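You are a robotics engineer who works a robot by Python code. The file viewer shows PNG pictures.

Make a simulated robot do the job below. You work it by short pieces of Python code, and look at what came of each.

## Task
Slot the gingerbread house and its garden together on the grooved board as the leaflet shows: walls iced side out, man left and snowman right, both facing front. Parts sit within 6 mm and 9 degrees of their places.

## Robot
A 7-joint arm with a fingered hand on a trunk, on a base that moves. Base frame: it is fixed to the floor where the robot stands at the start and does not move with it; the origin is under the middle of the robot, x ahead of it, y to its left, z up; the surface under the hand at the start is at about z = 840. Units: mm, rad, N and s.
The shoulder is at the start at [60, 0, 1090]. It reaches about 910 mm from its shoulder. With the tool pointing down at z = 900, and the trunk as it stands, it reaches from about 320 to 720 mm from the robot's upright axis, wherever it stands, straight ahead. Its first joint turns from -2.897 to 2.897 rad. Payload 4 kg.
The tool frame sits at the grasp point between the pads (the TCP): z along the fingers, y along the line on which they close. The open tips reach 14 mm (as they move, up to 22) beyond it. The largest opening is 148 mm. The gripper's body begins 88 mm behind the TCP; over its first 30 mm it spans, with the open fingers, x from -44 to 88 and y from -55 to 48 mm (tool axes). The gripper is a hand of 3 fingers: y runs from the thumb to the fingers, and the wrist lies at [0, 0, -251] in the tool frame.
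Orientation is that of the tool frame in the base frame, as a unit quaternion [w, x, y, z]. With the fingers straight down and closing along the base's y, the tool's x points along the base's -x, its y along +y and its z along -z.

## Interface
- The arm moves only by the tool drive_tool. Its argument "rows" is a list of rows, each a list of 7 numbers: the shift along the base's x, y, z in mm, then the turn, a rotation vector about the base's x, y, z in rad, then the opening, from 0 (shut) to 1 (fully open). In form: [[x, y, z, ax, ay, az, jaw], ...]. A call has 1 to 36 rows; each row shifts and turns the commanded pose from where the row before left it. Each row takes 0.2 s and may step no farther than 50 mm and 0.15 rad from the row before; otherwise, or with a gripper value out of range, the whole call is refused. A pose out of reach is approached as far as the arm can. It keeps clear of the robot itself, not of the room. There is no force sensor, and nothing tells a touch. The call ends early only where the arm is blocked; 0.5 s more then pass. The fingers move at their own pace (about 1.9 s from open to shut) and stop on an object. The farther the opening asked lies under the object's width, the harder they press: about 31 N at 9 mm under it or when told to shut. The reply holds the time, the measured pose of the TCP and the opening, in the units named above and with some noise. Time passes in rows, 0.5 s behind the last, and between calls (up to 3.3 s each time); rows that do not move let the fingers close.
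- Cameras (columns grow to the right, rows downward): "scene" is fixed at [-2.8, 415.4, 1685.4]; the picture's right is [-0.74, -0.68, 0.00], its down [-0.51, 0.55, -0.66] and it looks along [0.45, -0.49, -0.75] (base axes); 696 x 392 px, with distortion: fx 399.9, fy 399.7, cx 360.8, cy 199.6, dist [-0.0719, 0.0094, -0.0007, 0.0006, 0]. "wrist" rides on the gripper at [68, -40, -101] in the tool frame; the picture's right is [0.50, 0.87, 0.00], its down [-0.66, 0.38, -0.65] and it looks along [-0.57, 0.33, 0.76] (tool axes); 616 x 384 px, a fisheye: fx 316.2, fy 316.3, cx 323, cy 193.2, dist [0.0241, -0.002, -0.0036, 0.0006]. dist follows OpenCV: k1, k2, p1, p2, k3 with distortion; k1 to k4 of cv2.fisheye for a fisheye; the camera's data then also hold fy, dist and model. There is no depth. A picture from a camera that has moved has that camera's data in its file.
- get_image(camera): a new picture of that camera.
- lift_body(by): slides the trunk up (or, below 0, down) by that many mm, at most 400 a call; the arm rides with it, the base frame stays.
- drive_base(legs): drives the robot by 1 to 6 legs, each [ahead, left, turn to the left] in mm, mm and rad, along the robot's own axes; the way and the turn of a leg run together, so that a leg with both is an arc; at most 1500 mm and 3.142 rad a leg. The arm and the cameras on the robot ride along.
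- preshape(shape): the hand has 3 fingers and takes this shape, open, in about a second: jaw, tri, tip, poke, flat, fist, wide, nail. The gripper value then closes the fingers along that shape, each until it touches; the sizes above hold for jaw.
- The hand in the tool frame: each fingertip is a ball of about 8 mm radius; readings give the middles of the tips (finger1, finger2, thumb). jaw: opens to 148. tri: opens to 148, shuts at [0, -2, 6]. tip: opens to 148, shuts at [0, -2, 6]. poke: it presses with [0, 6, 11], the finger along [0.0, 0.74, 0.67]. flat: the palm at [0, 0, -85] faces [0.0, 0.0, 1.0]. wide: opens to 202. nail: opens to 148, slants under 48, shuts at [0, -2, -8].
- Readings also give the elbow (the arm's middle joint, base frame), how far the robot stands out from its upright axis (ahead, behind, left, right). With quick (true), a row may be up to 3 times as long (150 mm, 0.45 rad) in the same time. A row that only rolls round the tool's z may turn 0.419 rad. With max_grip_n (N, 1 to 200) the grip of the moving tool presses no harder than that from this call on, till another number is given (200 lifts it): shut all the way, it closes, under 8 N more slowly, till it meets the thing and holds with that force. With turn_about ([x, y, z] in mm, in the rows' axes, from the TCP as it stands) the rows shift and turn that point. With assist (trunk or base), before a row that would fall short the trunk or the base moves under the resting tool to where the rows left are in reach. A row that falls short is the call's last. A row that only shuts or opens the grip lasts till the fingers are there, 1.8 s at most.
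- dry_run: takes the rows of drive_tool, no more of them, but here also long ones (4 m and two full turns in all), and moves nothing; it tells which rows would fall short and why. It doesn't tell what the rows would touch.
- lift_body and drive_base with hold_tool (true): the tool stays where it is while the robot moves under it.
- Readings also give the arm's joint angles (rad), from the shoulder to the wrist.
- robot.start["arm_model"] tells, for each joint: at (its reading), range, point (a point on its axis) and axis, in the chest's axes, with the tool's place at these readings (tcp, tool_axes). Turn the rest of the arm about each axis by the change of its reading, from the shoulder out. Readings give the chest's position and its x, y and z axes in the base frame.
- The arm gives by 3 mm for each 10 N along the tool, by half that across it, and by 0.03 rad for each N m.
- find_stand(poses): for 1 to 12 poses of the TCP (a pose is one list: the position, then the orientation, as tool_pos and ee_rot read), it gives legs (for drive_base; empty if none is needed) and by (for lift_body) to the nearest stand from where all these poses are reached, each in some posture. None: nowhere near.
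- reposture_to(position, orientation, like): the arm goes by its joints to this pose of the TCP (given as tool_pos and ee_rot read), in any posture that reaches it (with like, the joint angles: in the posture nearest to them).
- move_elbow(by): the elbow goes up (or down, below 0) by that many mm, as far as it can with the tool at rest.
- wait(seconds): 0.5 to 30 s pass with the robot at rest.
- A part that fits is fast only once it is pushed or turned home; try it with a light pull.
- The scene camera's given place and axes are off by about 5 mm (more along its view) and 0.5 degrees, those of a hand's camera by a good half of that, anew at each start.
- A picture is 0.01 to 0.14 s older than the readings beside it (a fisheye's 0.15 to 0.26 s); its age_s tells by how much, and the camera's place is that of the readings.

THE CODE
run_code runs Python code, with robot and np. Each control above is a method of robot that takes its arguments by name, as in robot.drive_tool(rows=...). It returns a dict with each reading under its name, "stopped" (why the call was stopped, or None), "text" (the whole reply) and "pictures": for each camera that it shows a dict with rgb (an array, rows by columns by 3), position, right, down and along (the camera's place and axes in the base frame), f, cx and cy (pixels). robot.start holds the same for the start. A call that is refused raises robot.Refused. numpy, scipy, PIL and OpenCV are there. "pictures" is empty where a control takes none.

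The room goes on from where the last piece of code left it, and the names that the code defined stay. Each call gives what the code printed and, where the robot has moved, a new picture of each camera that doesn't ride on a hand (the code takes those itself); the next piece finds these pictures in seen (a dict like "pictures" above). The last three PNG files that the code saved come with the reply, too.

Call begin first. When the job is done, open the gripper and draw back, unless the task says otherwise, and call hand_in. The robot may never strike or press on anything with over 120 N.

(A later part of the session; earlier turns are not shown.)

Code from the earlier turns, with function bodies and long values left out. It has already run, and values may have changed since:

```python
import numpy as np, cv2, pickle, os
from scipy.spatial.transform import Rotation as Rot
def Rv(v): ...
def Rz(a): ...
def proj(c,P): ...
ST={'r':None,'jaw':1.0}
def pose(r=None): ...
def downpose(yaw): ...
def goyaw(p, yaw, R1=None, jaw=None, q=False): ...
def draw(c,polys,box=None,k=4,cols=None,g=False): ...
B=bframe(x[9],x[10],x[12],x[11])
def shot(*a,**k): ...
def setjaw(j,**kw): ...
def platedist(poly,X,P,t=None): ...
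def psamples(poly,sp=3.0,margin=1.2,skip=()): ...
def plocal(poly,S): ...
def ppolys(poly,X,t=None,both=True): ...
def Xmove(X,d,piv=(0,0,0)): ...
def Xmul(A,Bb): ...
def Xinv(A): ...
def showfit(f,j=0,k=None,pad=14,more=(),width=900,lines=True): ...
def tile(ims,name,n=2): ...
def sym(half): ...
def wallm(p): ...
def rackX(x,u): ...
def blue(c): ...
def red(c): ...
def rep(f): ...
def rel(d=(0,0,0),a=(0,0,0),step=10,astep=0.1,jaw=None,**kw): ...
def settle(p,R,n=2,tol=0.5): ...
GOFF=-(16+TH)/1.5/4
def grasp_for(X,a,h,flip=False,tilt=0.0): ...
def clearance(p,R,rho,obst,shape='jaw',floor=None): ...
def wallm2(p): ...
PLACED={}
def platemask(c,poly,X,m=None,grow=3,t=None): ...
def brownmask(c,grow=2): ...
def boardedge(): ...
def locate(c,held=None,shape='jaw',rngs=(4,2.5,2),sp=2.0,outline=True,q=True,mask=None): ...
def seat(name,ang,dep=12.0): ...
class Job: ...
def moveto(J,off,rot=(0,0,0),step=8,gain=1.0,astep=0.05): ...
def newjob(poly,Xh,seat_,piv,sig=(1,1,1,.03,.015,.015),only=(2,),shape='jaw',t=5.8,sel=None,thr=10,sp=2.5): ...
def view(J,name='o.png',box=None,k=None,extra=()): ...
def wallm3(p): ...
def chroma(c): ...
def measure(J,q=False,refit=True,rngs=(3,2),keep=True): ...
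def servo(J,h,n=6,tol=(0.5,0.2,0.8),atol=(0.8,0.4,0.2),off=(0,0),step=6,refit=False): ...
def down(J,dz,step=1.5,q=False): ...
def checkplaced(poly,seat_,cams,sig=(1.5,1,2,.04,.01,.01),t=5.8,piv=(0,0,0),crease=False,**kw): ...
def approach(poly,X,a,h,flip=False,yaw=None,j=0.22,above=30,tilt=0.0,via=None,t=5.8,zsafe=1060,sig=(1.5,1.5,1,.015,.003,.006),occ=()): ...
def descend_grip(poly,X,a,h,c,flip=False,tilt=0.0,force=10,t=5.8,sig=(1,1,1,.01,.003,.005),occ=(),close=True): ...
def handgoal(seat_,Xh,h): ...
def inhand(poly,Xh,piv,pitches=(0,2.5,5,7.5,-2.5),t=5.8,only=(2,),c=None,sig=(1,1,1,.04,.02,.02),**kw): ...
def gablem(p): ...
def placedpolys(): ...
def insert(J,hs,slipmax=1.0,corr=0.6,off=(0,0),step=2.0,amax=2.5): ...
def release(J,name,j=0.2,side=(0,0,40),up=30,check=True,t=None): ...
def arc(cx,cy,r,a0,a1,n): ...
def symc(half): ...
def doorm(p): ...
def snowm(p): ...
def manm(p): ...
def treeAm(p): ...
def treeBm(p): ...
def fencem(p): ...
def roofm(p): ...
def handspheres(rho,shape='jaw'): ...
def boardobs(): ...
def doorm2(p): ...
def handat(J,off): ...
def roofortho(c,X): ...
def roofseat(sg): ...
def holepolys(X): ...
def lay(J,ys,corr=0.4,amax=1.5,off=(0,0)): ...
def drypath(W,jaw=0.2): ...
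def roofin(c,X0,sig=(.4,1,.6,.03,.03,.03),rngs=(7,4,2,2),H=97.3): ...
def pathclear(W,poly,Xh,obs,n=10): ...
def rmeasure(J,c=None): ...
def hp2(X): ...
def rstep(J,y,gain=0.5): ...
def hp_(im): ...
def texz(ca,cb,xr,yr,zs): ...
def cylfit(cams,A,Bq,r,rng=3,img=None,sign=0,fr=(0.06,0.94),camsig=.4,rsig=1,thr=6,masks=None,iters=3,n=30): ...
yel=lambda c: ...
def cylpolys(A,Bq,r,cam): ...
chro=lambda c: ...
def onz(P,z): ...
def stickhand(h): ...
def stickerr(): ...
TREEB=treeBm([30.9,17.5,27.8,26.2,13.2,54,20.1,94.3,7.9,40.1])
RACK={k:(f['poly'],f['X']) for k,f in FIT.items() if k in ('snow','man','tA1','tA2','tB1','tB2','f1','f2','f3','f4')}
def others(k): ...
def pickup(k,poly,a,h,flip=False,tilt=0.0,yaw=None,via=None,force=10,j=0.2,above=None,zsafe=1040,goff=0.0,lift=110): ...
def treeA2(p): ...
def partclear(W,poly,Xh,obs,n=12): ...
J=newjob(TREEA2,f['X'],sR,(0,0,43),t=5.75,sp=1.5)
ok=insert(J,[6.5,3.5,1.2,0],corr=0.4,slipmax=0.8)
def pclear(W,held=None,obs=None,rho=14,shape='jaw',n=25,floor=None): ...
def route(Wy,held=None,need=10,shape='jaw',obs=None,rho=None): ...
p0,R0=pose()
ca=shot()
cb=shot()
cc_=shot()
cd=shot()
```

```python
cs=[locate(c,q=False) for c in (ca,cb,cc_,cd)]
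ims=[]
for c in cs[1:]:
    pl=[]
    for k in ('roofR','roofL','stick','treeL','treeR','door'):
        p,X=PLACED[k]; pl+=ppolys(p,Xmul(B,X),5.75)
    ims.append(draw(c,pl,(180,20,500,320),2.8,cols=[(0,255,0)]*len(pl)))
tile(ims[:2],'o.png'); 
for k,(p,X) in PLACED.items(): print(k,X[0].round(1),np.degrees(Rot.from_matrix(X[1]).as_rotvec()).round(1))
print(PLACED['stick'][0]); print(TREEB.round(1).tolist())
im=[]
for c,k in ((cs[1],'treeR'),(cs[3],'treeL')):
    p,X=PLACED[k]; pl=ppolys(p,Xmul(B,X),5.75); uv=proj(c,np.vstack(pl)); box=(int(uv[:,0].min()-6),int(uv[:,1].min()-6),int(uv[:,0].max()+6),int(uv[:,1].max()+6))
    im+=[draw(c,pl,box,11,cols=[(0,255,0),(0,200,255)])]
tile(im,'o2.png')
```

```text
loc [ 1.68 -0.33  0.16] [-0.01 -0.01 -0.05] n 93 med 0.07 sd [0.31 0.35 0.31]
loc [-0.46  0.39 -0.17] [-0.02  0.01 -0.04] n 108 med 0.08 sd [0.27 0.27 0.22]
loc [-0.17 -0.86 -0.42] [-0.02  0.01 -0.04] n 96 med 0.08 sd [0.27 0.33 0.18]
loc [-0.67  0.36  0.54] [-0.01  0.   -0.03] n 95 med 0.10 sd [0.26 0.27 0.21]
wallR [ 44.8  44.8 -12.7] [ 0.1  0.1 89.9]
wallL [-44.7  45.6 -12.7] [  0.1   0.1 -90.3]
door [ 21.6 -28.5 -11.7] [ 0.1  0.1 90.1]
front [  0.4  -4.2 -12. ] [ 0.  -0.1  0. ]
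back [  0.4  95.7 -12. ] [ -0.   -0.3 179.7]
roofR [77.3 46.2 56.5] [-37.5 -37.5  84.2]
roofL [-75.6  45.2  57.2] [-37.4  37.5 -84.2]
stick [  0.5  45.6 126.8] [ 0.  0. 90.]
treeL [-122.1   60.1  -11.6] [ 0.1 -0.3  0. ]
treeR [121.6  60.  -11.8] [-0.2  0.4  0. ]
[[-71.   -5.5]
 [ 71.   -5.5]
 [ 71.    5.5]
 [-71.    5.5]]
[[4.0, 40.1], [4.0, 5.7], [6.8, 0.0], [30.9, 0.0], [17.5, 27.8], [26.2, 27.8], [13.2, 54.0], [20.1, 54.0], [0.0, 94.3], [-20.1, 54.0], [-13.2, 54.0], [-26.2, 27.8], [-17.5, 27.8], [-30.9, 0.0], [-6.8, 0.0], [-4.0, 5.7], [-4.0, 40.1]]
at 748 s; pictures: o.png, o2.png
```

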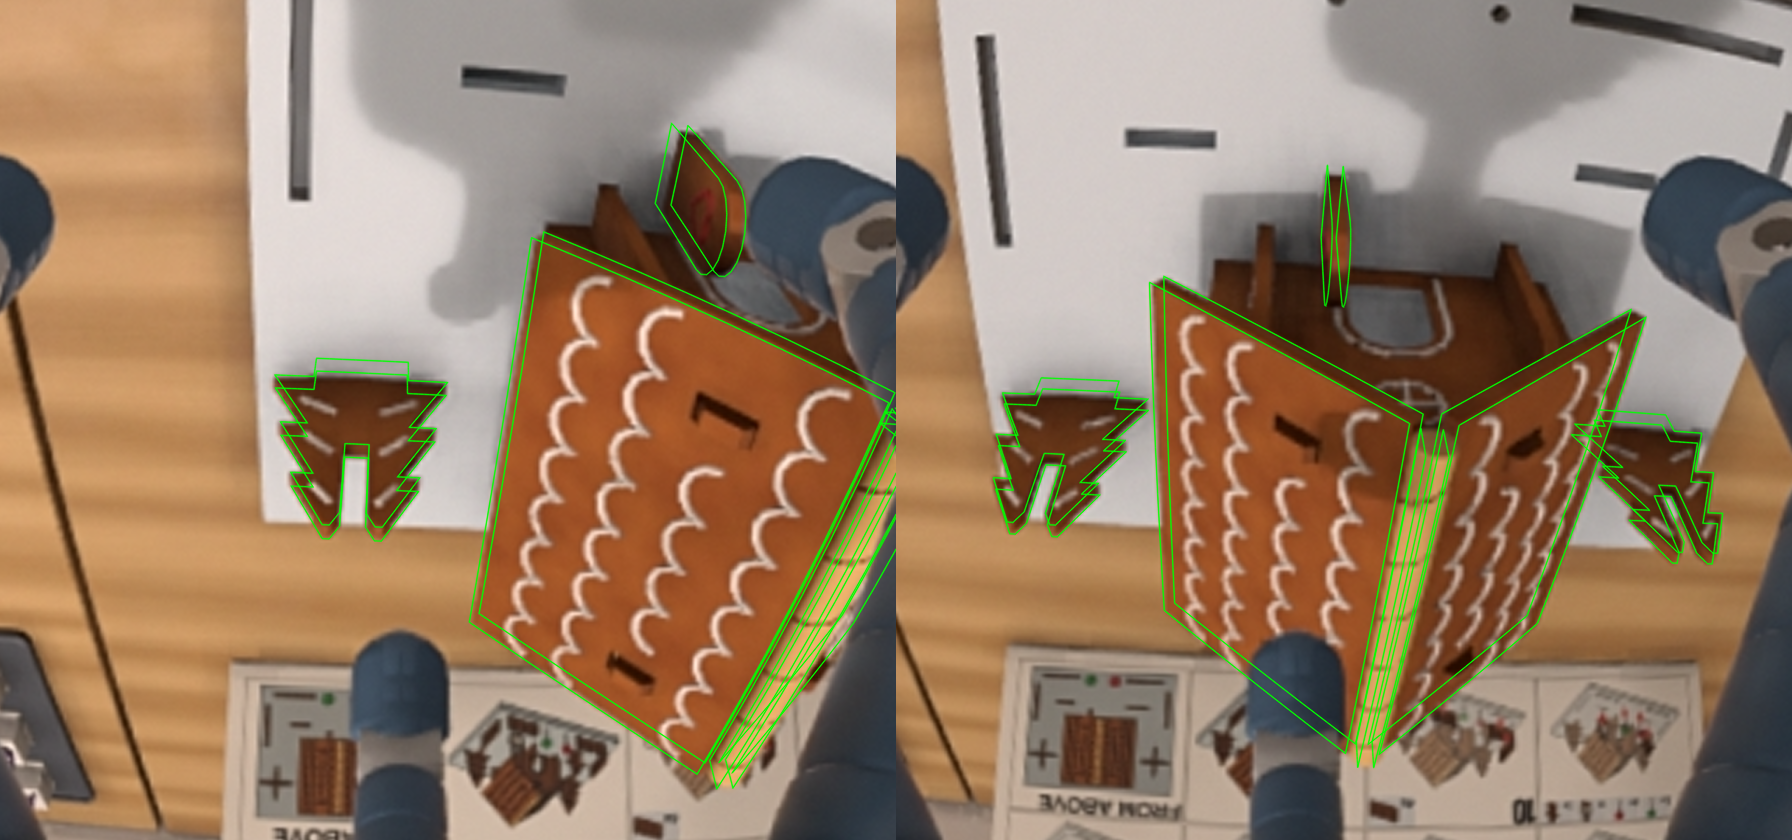

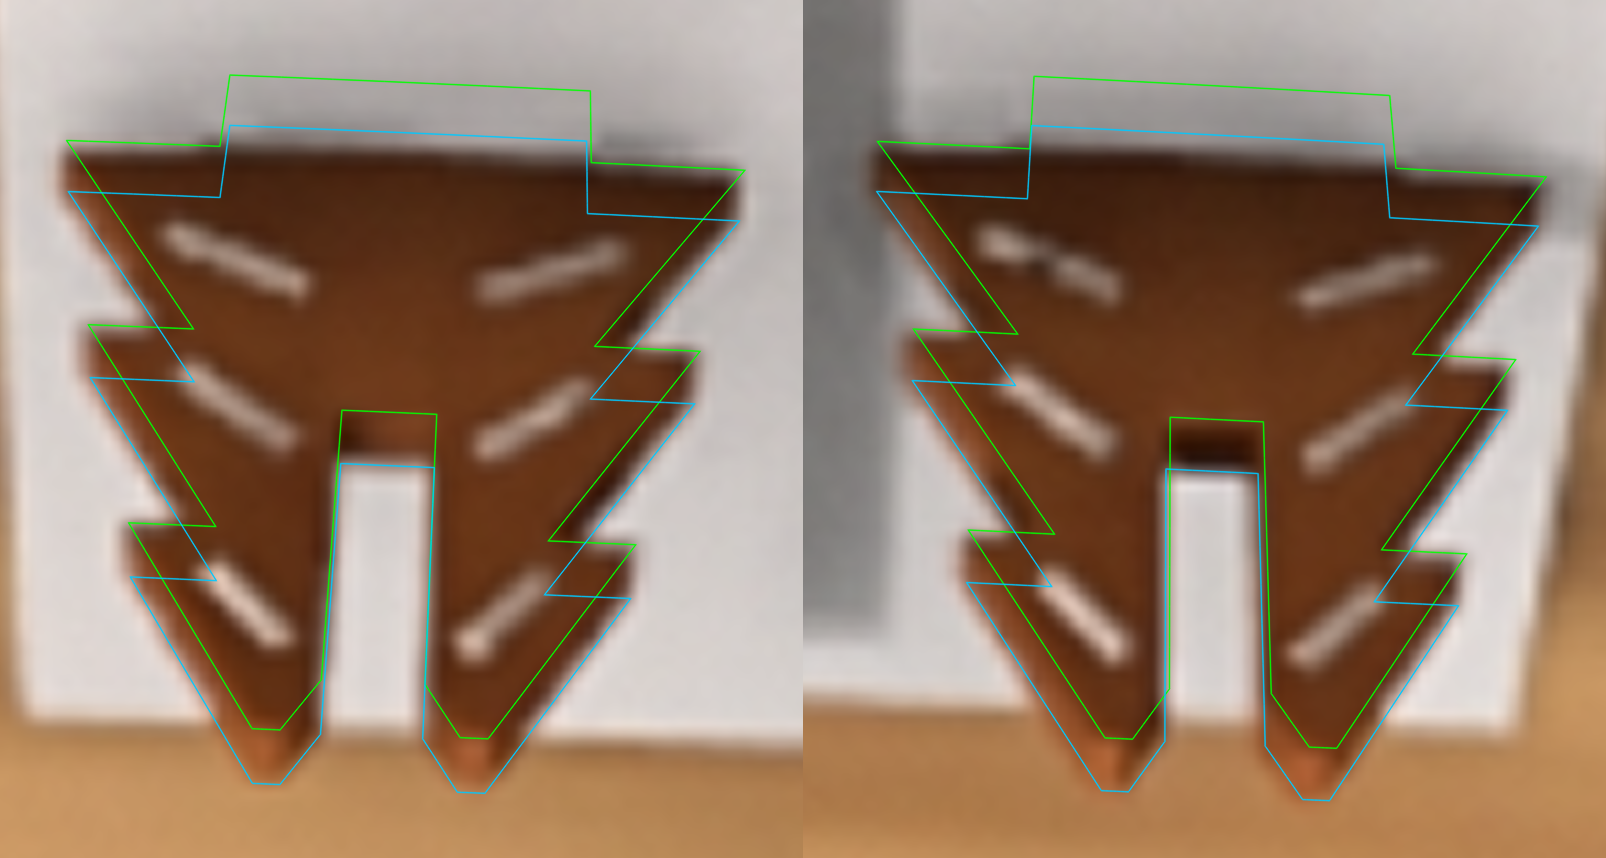

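```python
GOFF0=GOFF; GOFF=-5.0
setjaw(0.22)
X=RACK['tB1'][1]; pg,Rg=grasp_for(X,0,74); print(pg,clearance(pg,Rg,25,others('tB1')))
Xh,c,c2=pickup('tB1',TREEB,0,74,flip=False,tilt=0,yaw=-np.pi/2,force=10,j=0.22,zsafe=1020,lift=100)
GOFF=GOFF0
tile([c['rgb'],c2['rgb'],shot()['rgb']],'o.png',n=3); print(pose()[0])
```

```text
[ 425.86 -126.38  927.4 ] {'f1': 76.3, 'f2': 90.7, 'tB2': 142.0, 'snow': 157.4, 'f3': 159.9}
d [ 0.48 -0.48  0.33] [0.08 0.06 0.  ] sd [0.28 0.2  0.53] [0.14 0.09 0.2 ] par [] [0.] t 5.75 n [57] med 0.10
grip point off [ 1.68  0.46 -1.01] n [46] 0.07
grip point off [ 0.7   0.5  -0.11] n [48] 0.07
grip 6.6 [[7.0, 5.2, 5.4], [-7.5, 4.5, 5.0], [0.3, -12.8, 6.0]]
[ 423.7 -126.6 1044.1]
at 765 s; pictures: scene, o.png
```

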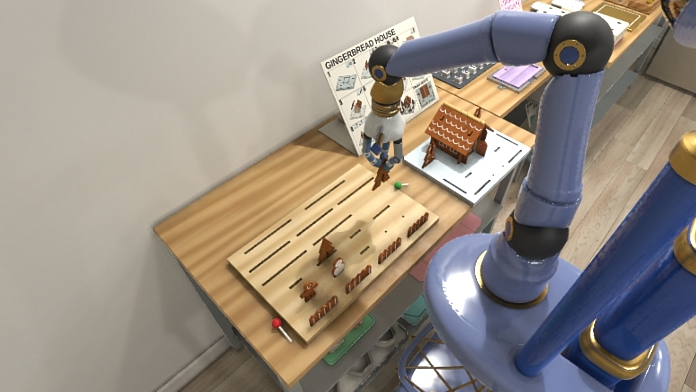

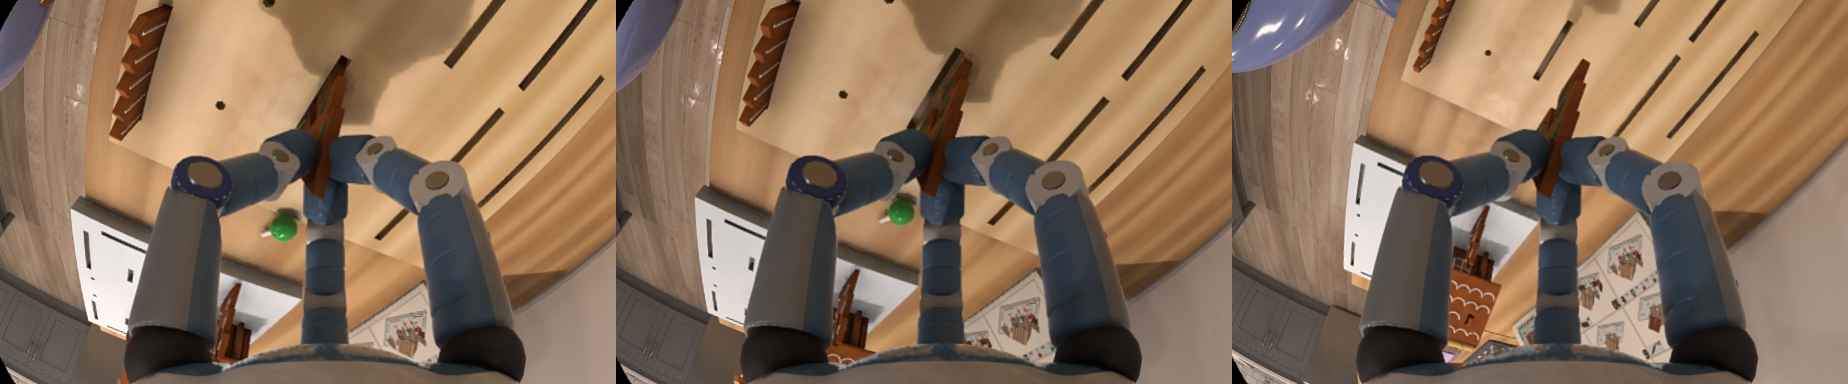

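```python
Xh4=Xmove(Xh,[0,0,0,np.radians(4),0,0],piv=(0,0,74))
route([([400,-280,1040],-0.8),([320,-365,1000],-0.038),([318,-365,965],-0.038)],held=(TREEB,Xh4))
f=inhand(TREEB,Xh,(0,0,74),t=5.75,sp=1.5,pitches=(0,1.5,3,4.5,6,-1.5)); tile([showfit(f,0,width=1000),showfit(f,0,width=1000,lines=False)],'o.png',2)
```

```text
part (38.4, 'roofL', 2, 0.88) hand (50.0, 'roofL', 2, 1.0)
rows [2, 4, 5]
every row is in reach
in hand (array([-0.11,  8.23,  1.64]), array([ 5.53,  0.15, -0.08])) good 83 of [105] 0.13 sd [0.34 0.14 0.48] [0.08 0.21 0.11]
at 770 s; pictures: scene, o.png
```

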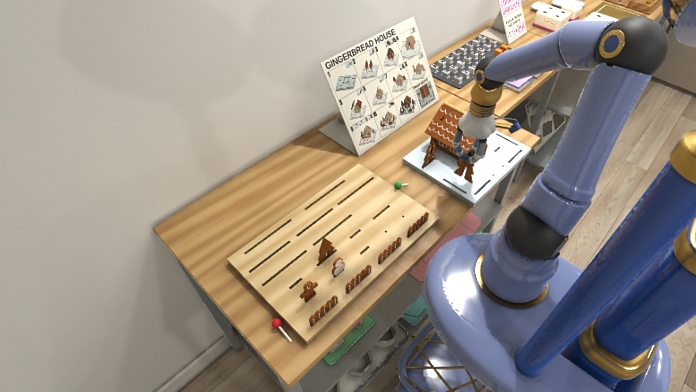

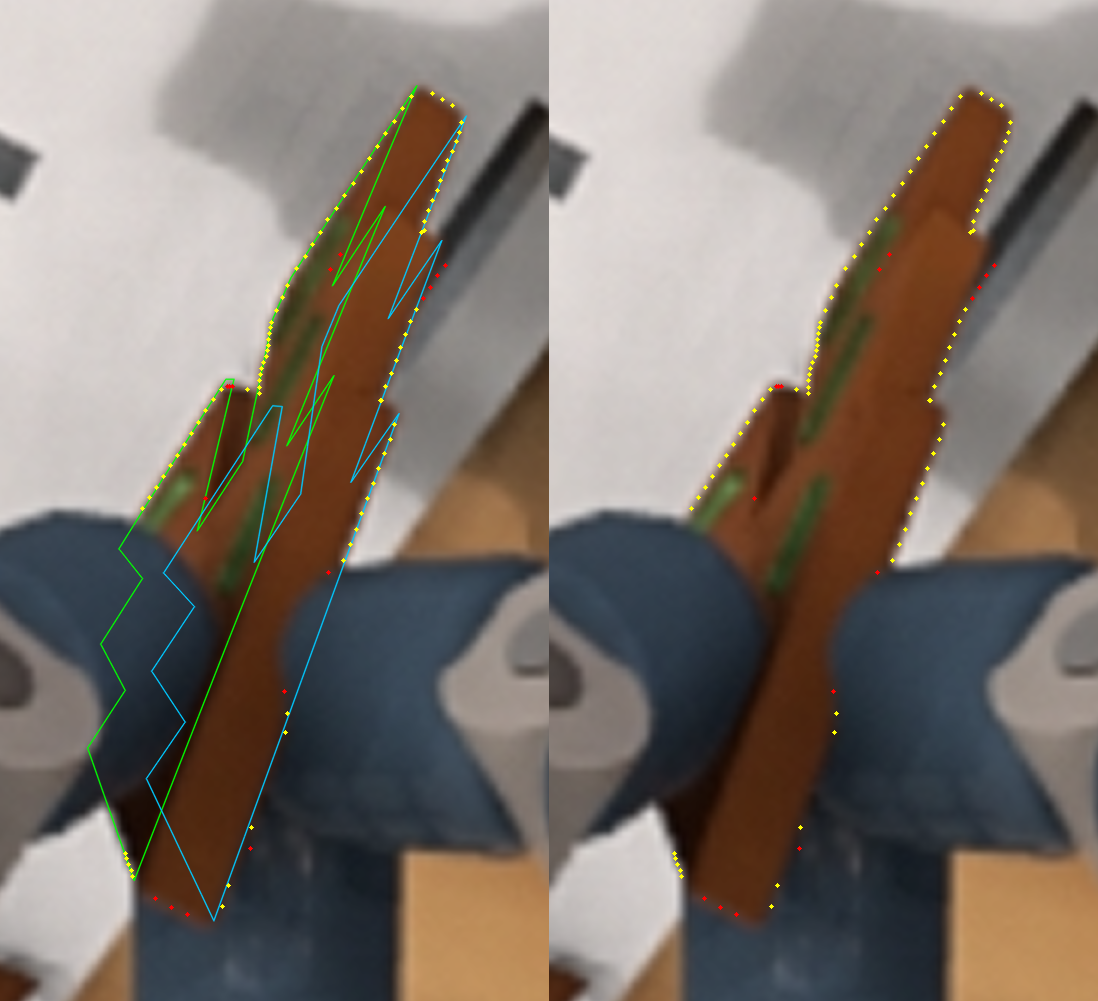

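```python
def seatB(name):
    XA=PLACED[name][1]; p=XA[0]+XA[1]@[0,0,55]; return np.array([p[0],p[1],0.]),Rz(np.pi/2)
sB=seatB('treeL'); print(sB[0])
J=newjob(TREEB,f['X'],sB,(0,0,74),t=5.75,sp=1.5)
H=handat(J,[0,0,92]); print(H[0])
for hh in (40,20,12,11):
    Hh=handat(J,[0,0,hh]); print(hh,clearance(Hh[0],Hh[1],14,boardobs()),clearance(Hh[0],Hh[1],22,boardobs()))
route([([318,-365,H[0][2]+8],-0.038,H[1]),(H[0]+[0,0,8],-0.038,H[1])],held=(TREEB,J.Xh))
measure(J,refit=False); moveto(J,[0,0,82]); measure(J,refit=False)
def viewB(J,name,k=6):
    p,X=PLACED[name]; ex=ppolys(p,Xmul(B,X),5.75); view(J,box=(270,0,400,210),k=k,extra=ex)
viewB(J,'treeL')
```

```text
[-122.38   60.01    0.  ]
[ 439.79 -363.07 1029.63]
40 {'treeL': 27.2, 'roofL': 55.1, 'wallL': 67.7, 'back': 68.5, 'stick': 76.5} {'treeL': 29.4, 'roofL': 50.3, 'wallL': 61.6, 'back': 64.1, 'stick': 72.1}
20 {'treeL': 8.3, 'roofL': 40.3, 'back': 57.6, 'wallL': 58.3, 'stick': 71.9} {'treeL': 11.7, 'roofL': 35.5, 'wallL': 51.8, 'back': 52.3, 'stick': 66.6}
12 {'treeL': 0.4, 'roofL': 35.0, 'back': 54.4, 'wallL': 54.6, 'stick': 71.3} {'treeL': 5.4, 'roofL': 29.6, 'wallL': 48.4, 'back': 48.8, 'stick': 65.8}
11 {'treeL': -0.5, 'roofL': 34.4, 'back': 53.9, 'wallL': 54.1, 'stick': 71.3} {'treeL': 4.8, 'roofL': 28.9, 'wallL': 48.0, 'back': 48.4, 'stick': 65.8}
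part (20.1, 'treeL', 1, 0.71) hand (53.1, 'roofL', 0, 0.04)
rows [1, 2]
every row is in reach
off [  1.53   1.67 101.17] [-0.04 -0.08 -0.18] | slip [0. 0. 0.] [0. 0. 0.] n 0 0.00 | loc [-0.54 -0.28  0.44] 19 0.02
off [-1.08 -1.14 82.68] [ 0.01 -0.03  0.3 ] | slip [0. 0. 0.] [0. 0. 0.] n 0 0.00 | loc [ 0.24 -0.56  0.13] 21 0.04
at 775 s; pictures: scene, o.png
```

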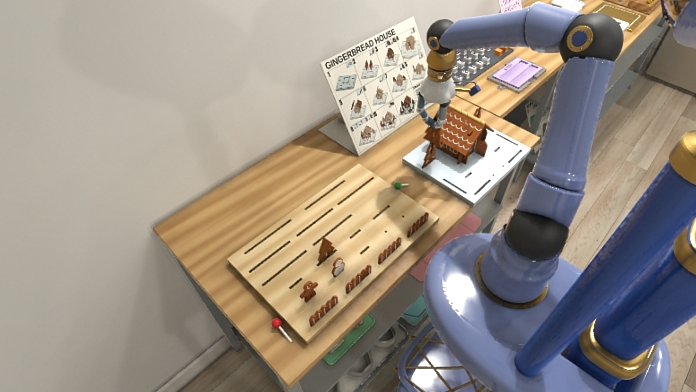

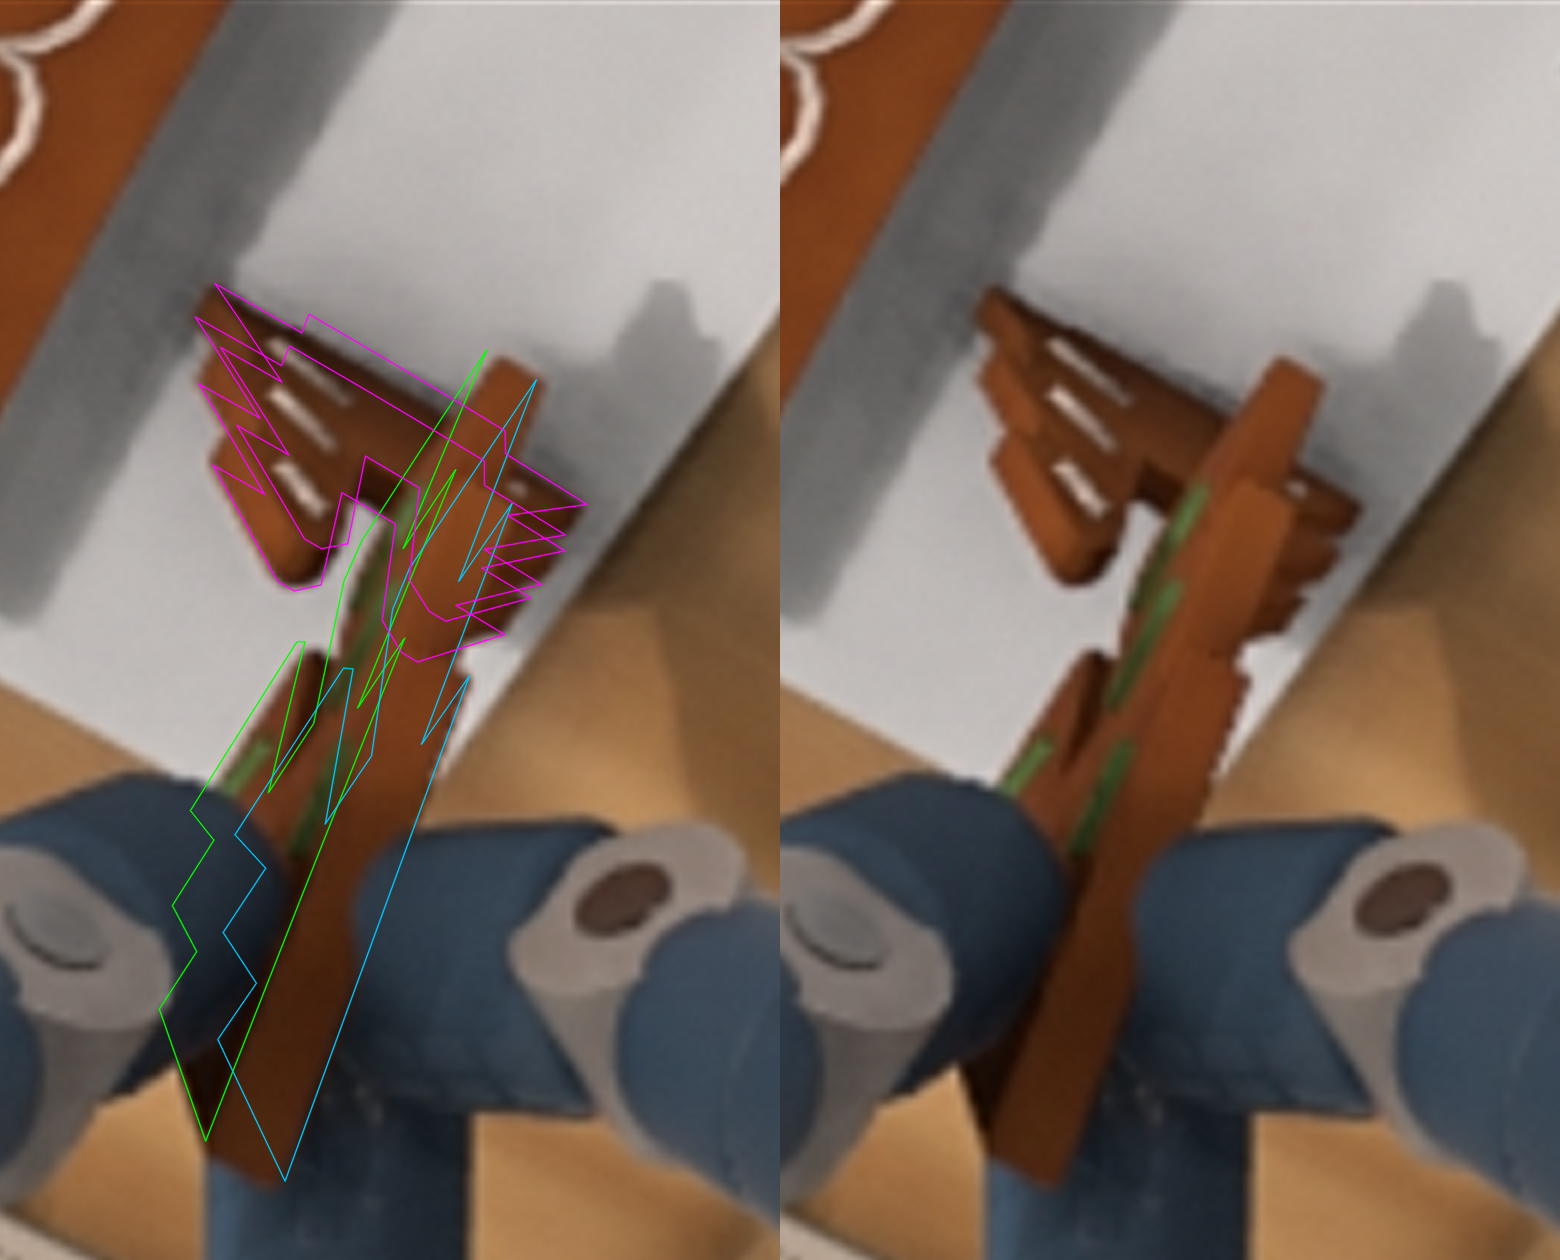

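```python
measure(J,rngs=(4,3,2)); measure(J)
servo(J,80,tol=(0.5,0.5,1.5),atol=(0.5,0.6,0.8)); measure(J); viewB(J,'treeL',k=5)
```

```text
off [-1.47 -0.19 83.27] [0.81 0.09 0.23] | slip [-0.37  0.95  0.54] [ 0.81  0.12 -0.08] n 81 0.13 | loc [ 0.22 -0.55  0.18] 21 0.04
off [-1.51 -0.24 83.59] [ 0.89 -0.09  0.18] | slip [-0.04 -0.03  0.32] [ 0.08 -0.18 -0.04] n 78 0.12 | loc [ 0.22 -0.51  0.18] 21 0.03
off [-0.29 -0.05 79.71] [ 0.15 -0.04  0.23] | slip [0. 0. 0.] [0. 0. 0.] n 78 0.12 | loc [-0.46  0.59  0.62] 21 0.07
off [-0.31 -0.11 80.19] [ 0.26 -0.26  0.18] | slip [-0.08 -0.02  0.46] [ 0.11 -0.22 -0.04] n 79 0.12 | loc [-0.41  0.61  0.63] 21 0.05
at 778 s; pictures: scene, o.png
```

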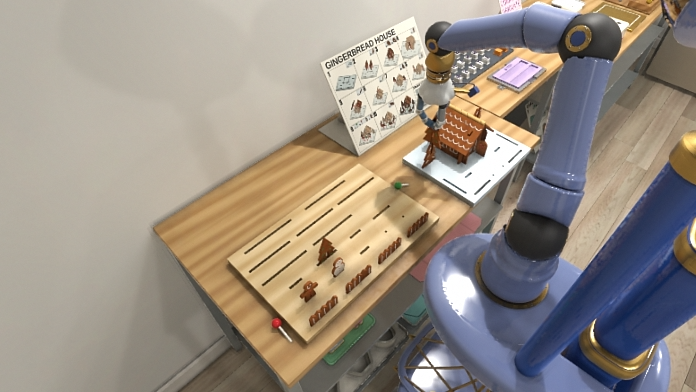

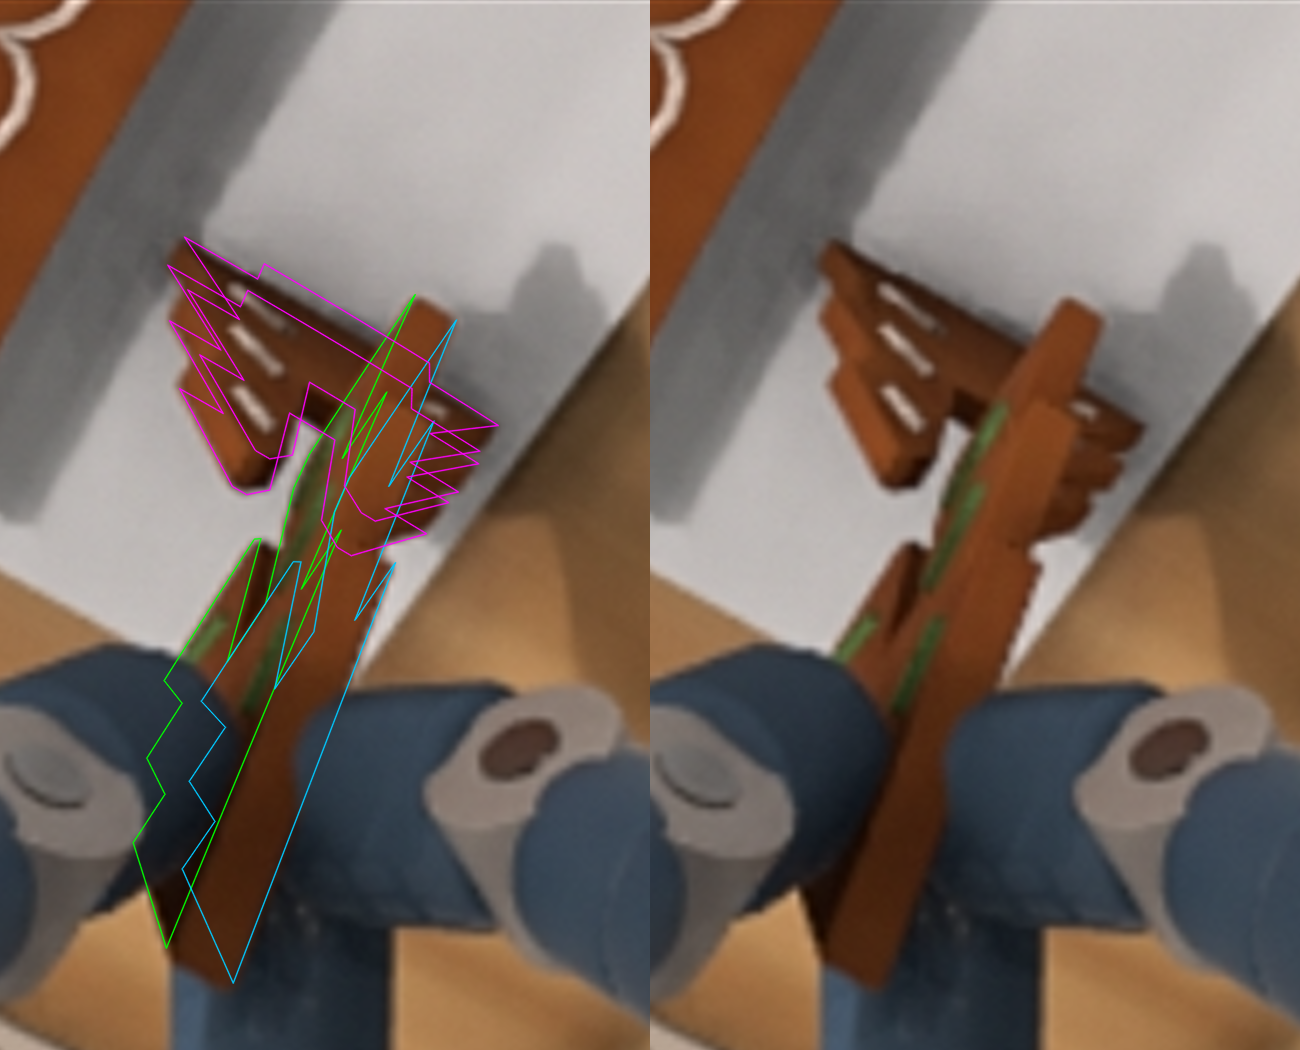

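```python
ok=insert(J,[72,60,48,41,35],corr=0.7,slipmax=1.5,step=3); print(ok); viewB(J,'treeL',k=5)
```

```text
off [-0.32 -0.56 72.6 ] [ 0.28 -0.3   0.16] | slip [-0.02  0.    0.27] [ 0.04 -0.12  0.02] n 74 0.12 | loc [-0.42  0.03  0.24] 21 0.02
off [-0.38 -0.57 59.28] [ 0.28 -0.32  0.17] | slip [-0.04  0.07 -0.15] [-0.06  0.22  0.1 ] n 78 0.17 | loc [-1.22 -0.37  0.35] 19 0.05
off [ 0.36  0.93 48.86] [ 0.27 -0.36  0.15] | slip [0.14 0.07 0.06] [-0.34  0.44  0.12] n 72 0.20 | loc [-0.57 -0.6   0.39] 17 0.07
off [-0.94 -0.04 40.69] [ 0.27 -0.32  0.17] | slip [-0.08 -0.03  0.3 ] [-0.46  0.51  0.04] n 63 0.18 | loc [-0.49 -0.91  0.06] 18 0.06
off [ 0.36 -0.23 34.14] [ 0.33 -0.34  0.24] | slip [-0.1  -0.    0.13] [-0.45  0.59  0.03] n 57 0.18 | loc [-0.44 -0.35  0.76] 14 0.11
True
at 786 s; pictures: scene, o.png
```

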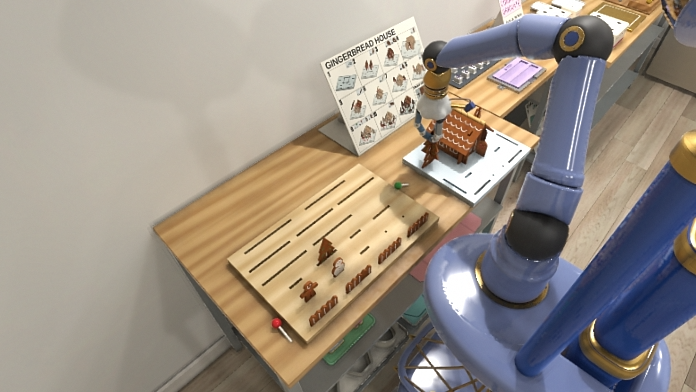

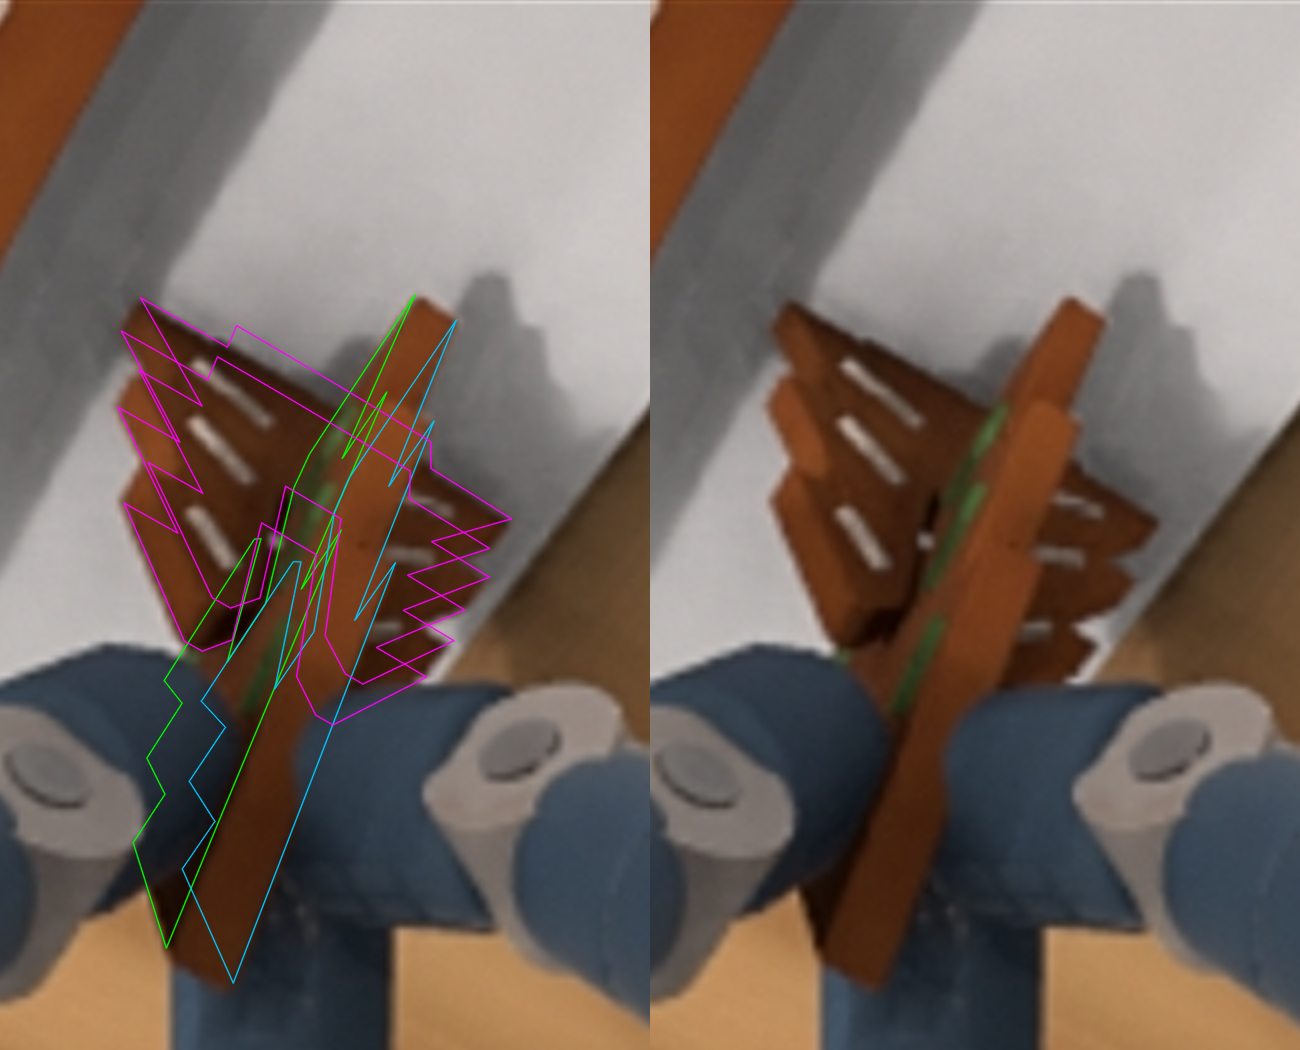

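```python
def hmin_B(J,name,need=1.0):
    for hh in np.arange(20,5,-0.5):
        Hh=handat(J,[0,0,hh])
        if clearance(Hh[0],Hh[1],12.5,{name:boardobs()[name]})[name]<need: return hh+0.5
hm=hmin_B(J,'treeL'); print(hm)
ok=insert(J,[26,19,hm],corr=0.5,slipmax=1.5,step=3); print(ok); viewB(J,'treeL',k=4)
if ok:
    setjaw(0.18); c1=shot(); rel([0,0,30],step=6); c2=shot(); rel([-40,20,20],step=12); c3=shot()
    f=checkplaced(TREEB,J.seat,[c1,c2,c3],t=5.75)
    tile([showfit(f,0,width=600),showfit(f,1,width=600),showfit(f,2,width=600)],'o2.png',3)
```

```text
14.5
off [ 0.38 -0.37 26.84] [ 0.27 -0.31  0.23] | slip [-0.18  0.48  0.1 ] [-0.14  0.65  1.05] n 55 0.11 | loc [-0.05 -0.82  0.12] 13 0.05
off [ 0.9   0.36 17.99] [ 0.26 -0.31  0.29] | slip [-0.32  0.78  0.57] [0.08 0.55 1.75] n 53 0.14 | loc [-0.62 -0.43  0.37] 12 0.08
off [ 0.3  -0.46 15.34] [ 0.3  -0.28  0.3 ] | slip [-0.15  0.11  0.17] [-0.35  0.6   0.24] n 57 0.13 | loc [ 0.08 -0.06  0.19] 12 0.07
True
stands at [ 0.57  0.38 -0.86] [0.01 0.05 0.02] n [34, 41, 17] med 0.09 board shift [ 0.7   0.7  -0.57]
at 796 s; pictures: scene, o.png, o2.png
```

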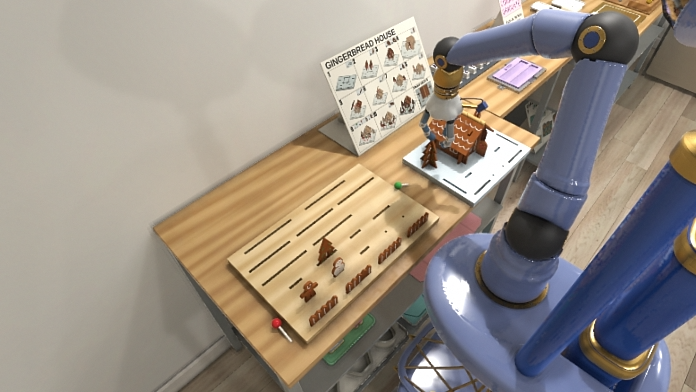

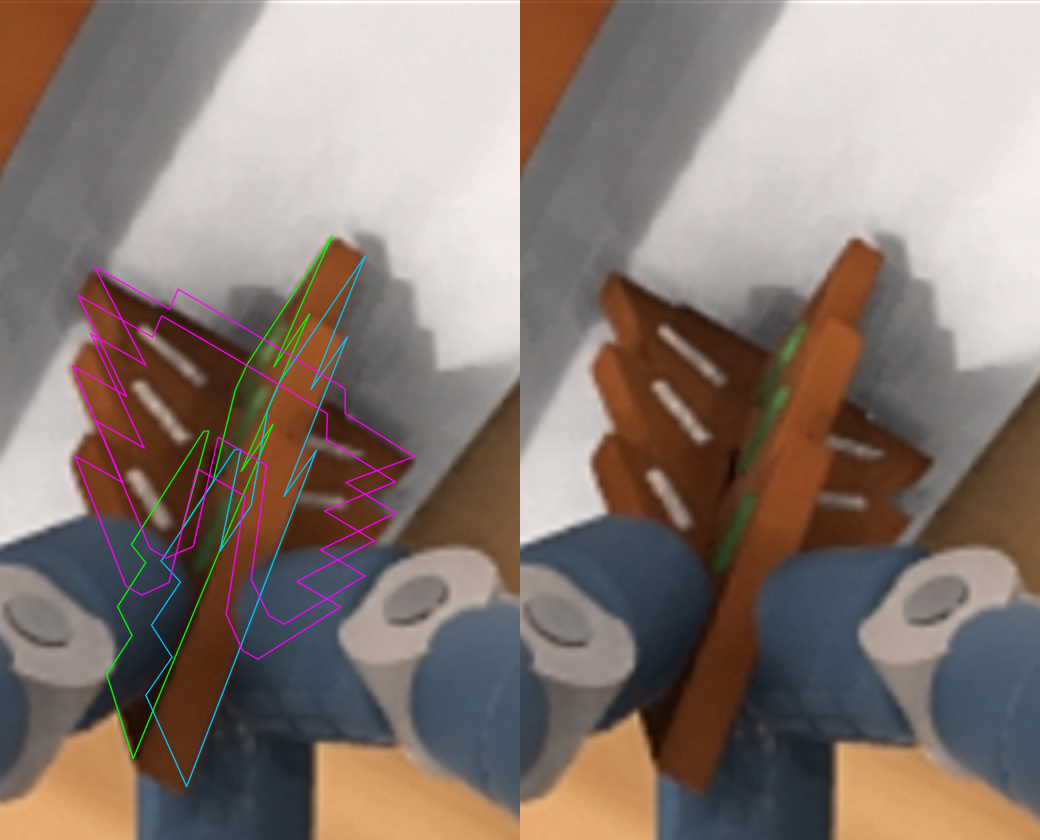

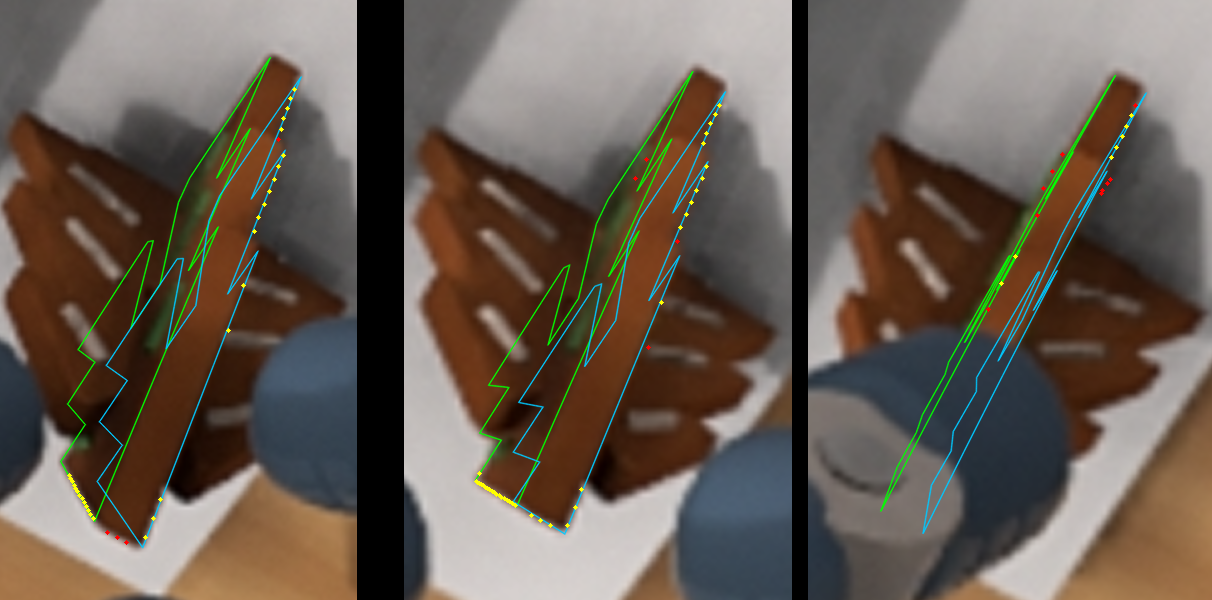

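```python
PLACED['treeBL']=(TREEB,Xmul(Xinv(B),f['X']))
GOFF=-5.0
try:
    Xh,c,c2=pickup('tB2',TREEB,0,74,flip=False,tilt=0,yaw=-np.pi/2,force=10,j=0.22,zsafe=1030,lift=110)
finally: GOFF=GOFF0
Xh4=Xmove(Xh,[0,0,0,np.radians(6),0,0],piv=(0,0,74))
route([([380,-250,1060],-0.8),([275,-420,1060],-0.3),([270,-600,1040],-0.038),([305,-615,965],-0.038)],held=(TREEB,Xh4),need=15)
f=inhand(TREEB,Xh,(0,0,74),t=5.75,sp=1.5,pitches=(1.5,3,4.5,6,7.5)); tile([showfit(f,0,width=900),showfit(f,0,width=900,lines=False)],'o.png',2)
```

```text
d [ 0.69 -0.36  0.4 ] [-0.14  0.02 -0.01] sd [0.3  0.2  0.54] [0.13 0.1  0.23] par [] [0.] t 5.75 n [43] med 0.08
grip point off [-0.58  0.63 -0.38] n [46] 0.10
grip point off [-0.52  0.55 -0.35] n [46] 0.09
grip 8.4 [[5.4, 3.7, 4.3], [-6.4, 3.9, 5.7], [0.2, -13.0, 4.9]]
part (37.2, 'roofL', 2, 0.29) hand (56.8, 'roofR', 3, 1.0)
rows [2, 3, 4, 5]
every row is in reach
in hand (array([2.02, 2.28, 1.01]), array([ 1.43, -0.68, -3.05])) good 87 of [98] 0.08 sd [0.45 0.23 0.57] [0.12 0.2  0.1 ]
at 819 s; pictures: scene, o.png
```

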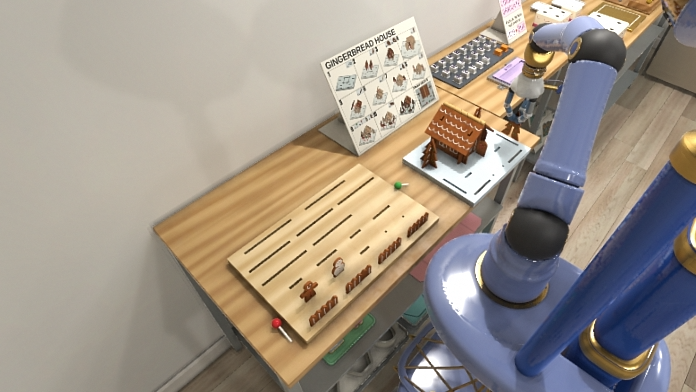

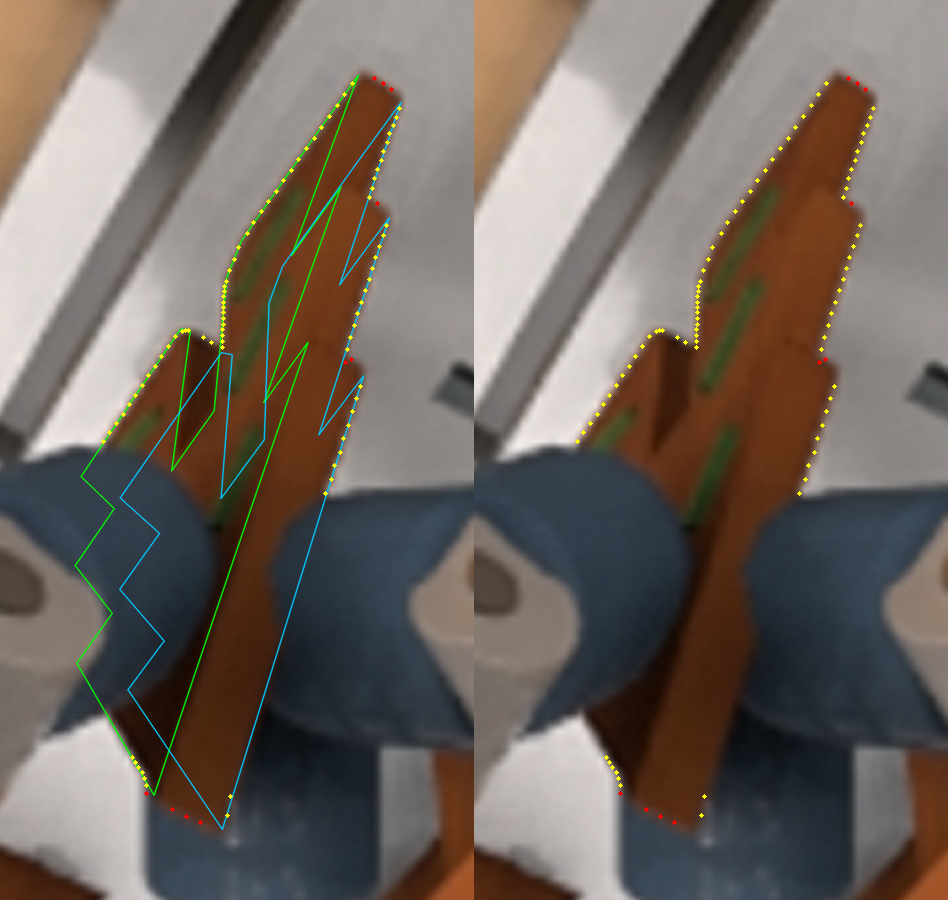

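```python
sB=seatB('treeR'); print(sB[0])
J=newjob(TREEB,f['X'],sB,(0,0,74),t=5.75,sp=1.5)
H=handat(J,[0,0,92]); print(H[0]); p0,_=pose()
for hh in (40,20,13):
    Hh=handat(J,[0,0,hh]); print(hh,clearance(Hh[0],Hh[1],14,boardobs()),clearance(Hh[0],Hh[1],22,boardobs()))
route([([p0[0],p0[1],H[0][2]+8],0,H[1]),(H[0]+[0,0,8],0,H[1])],held=(TREEB,J.Xh))
measure(J,rngs=(4,3,2)); moveto(J,[0,0,83]); measure(J)
servo(J,81,tol=(0.5,0.5,1.8),atol=(0.5,0.6,0.8)); measure(J,keep=False); viewB(J,'treeR',k=5)
```

```text
[122.01  60.19   0.  ]
[ 428.34 -607.   1029.96]
40 {'treeR': 27.7, 'roofR': 52.6, 'back': 62.5, 'wallR': 65.8, 'front': 70.9} {'treeR': 29.3, 'roofR': 49.6, 'back': 57.7, 'wallR': 62.1, 'front': 67.1}
20 {'treeR': 7.9, 'roofR': 37.8, 'back': 50.9, 'wallR': 57.1, 'front': 59.3} {'treeR': 10.5, 'roofR': 34.7, 'back': 45.2, 'wallR': 53.2, 'front': 56.7}
13 {'treeR': 1.0, 'roofR': 32.9, 'back': 47.4, 'wallR': 54.4, 'front': 55.9} {'treeR': 4.8, 'roofR': 29.6, 'back': 41.9, 'wallR': 50.6, 'front': 53.0}
part (20.1, 'treeR', 1, 0.71) hand (58.6, 'roofR', 0, 0.04)
rows [1, 2]
every row is in reach
off [ -1.41  -1.16 102.59] [-0.    0.14  0.09] | slip [-0.16  0.12  0.18] [ 0.17 -0.02  0.24] n 90 0.12 | loc [-1.13 -0.74 -0.43] 67 0.04
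off [ 0.43  1.79 82.61] [ 0.22 -0.32  0.1 ] | slip [-0.03 -0.32  0.31] [-0.15 -0.13 -0.04] n 87 0.11 | loc [-0.89  0.7  -0.3 ] 52 0.06
off [-0.07 -0.28 81.11] [ 0.25 -0.29  0.12] | slip [0. 0. 0.] [0. 0. 0.] n 87 0.11 | loc [ 0.68 -0.1   0.26] 52 0.05
off [-0.06 -0.25 81.08] [ 0.25 -0.29  0.12] | slip [-0.15 -0.06  0.39] [ 0.08 -0.12 -0.03] n 89 0.14 | loc [ 0.69 -0.08  0.23] 51 0.04
at 825 s; pictures: scene, o.png
```

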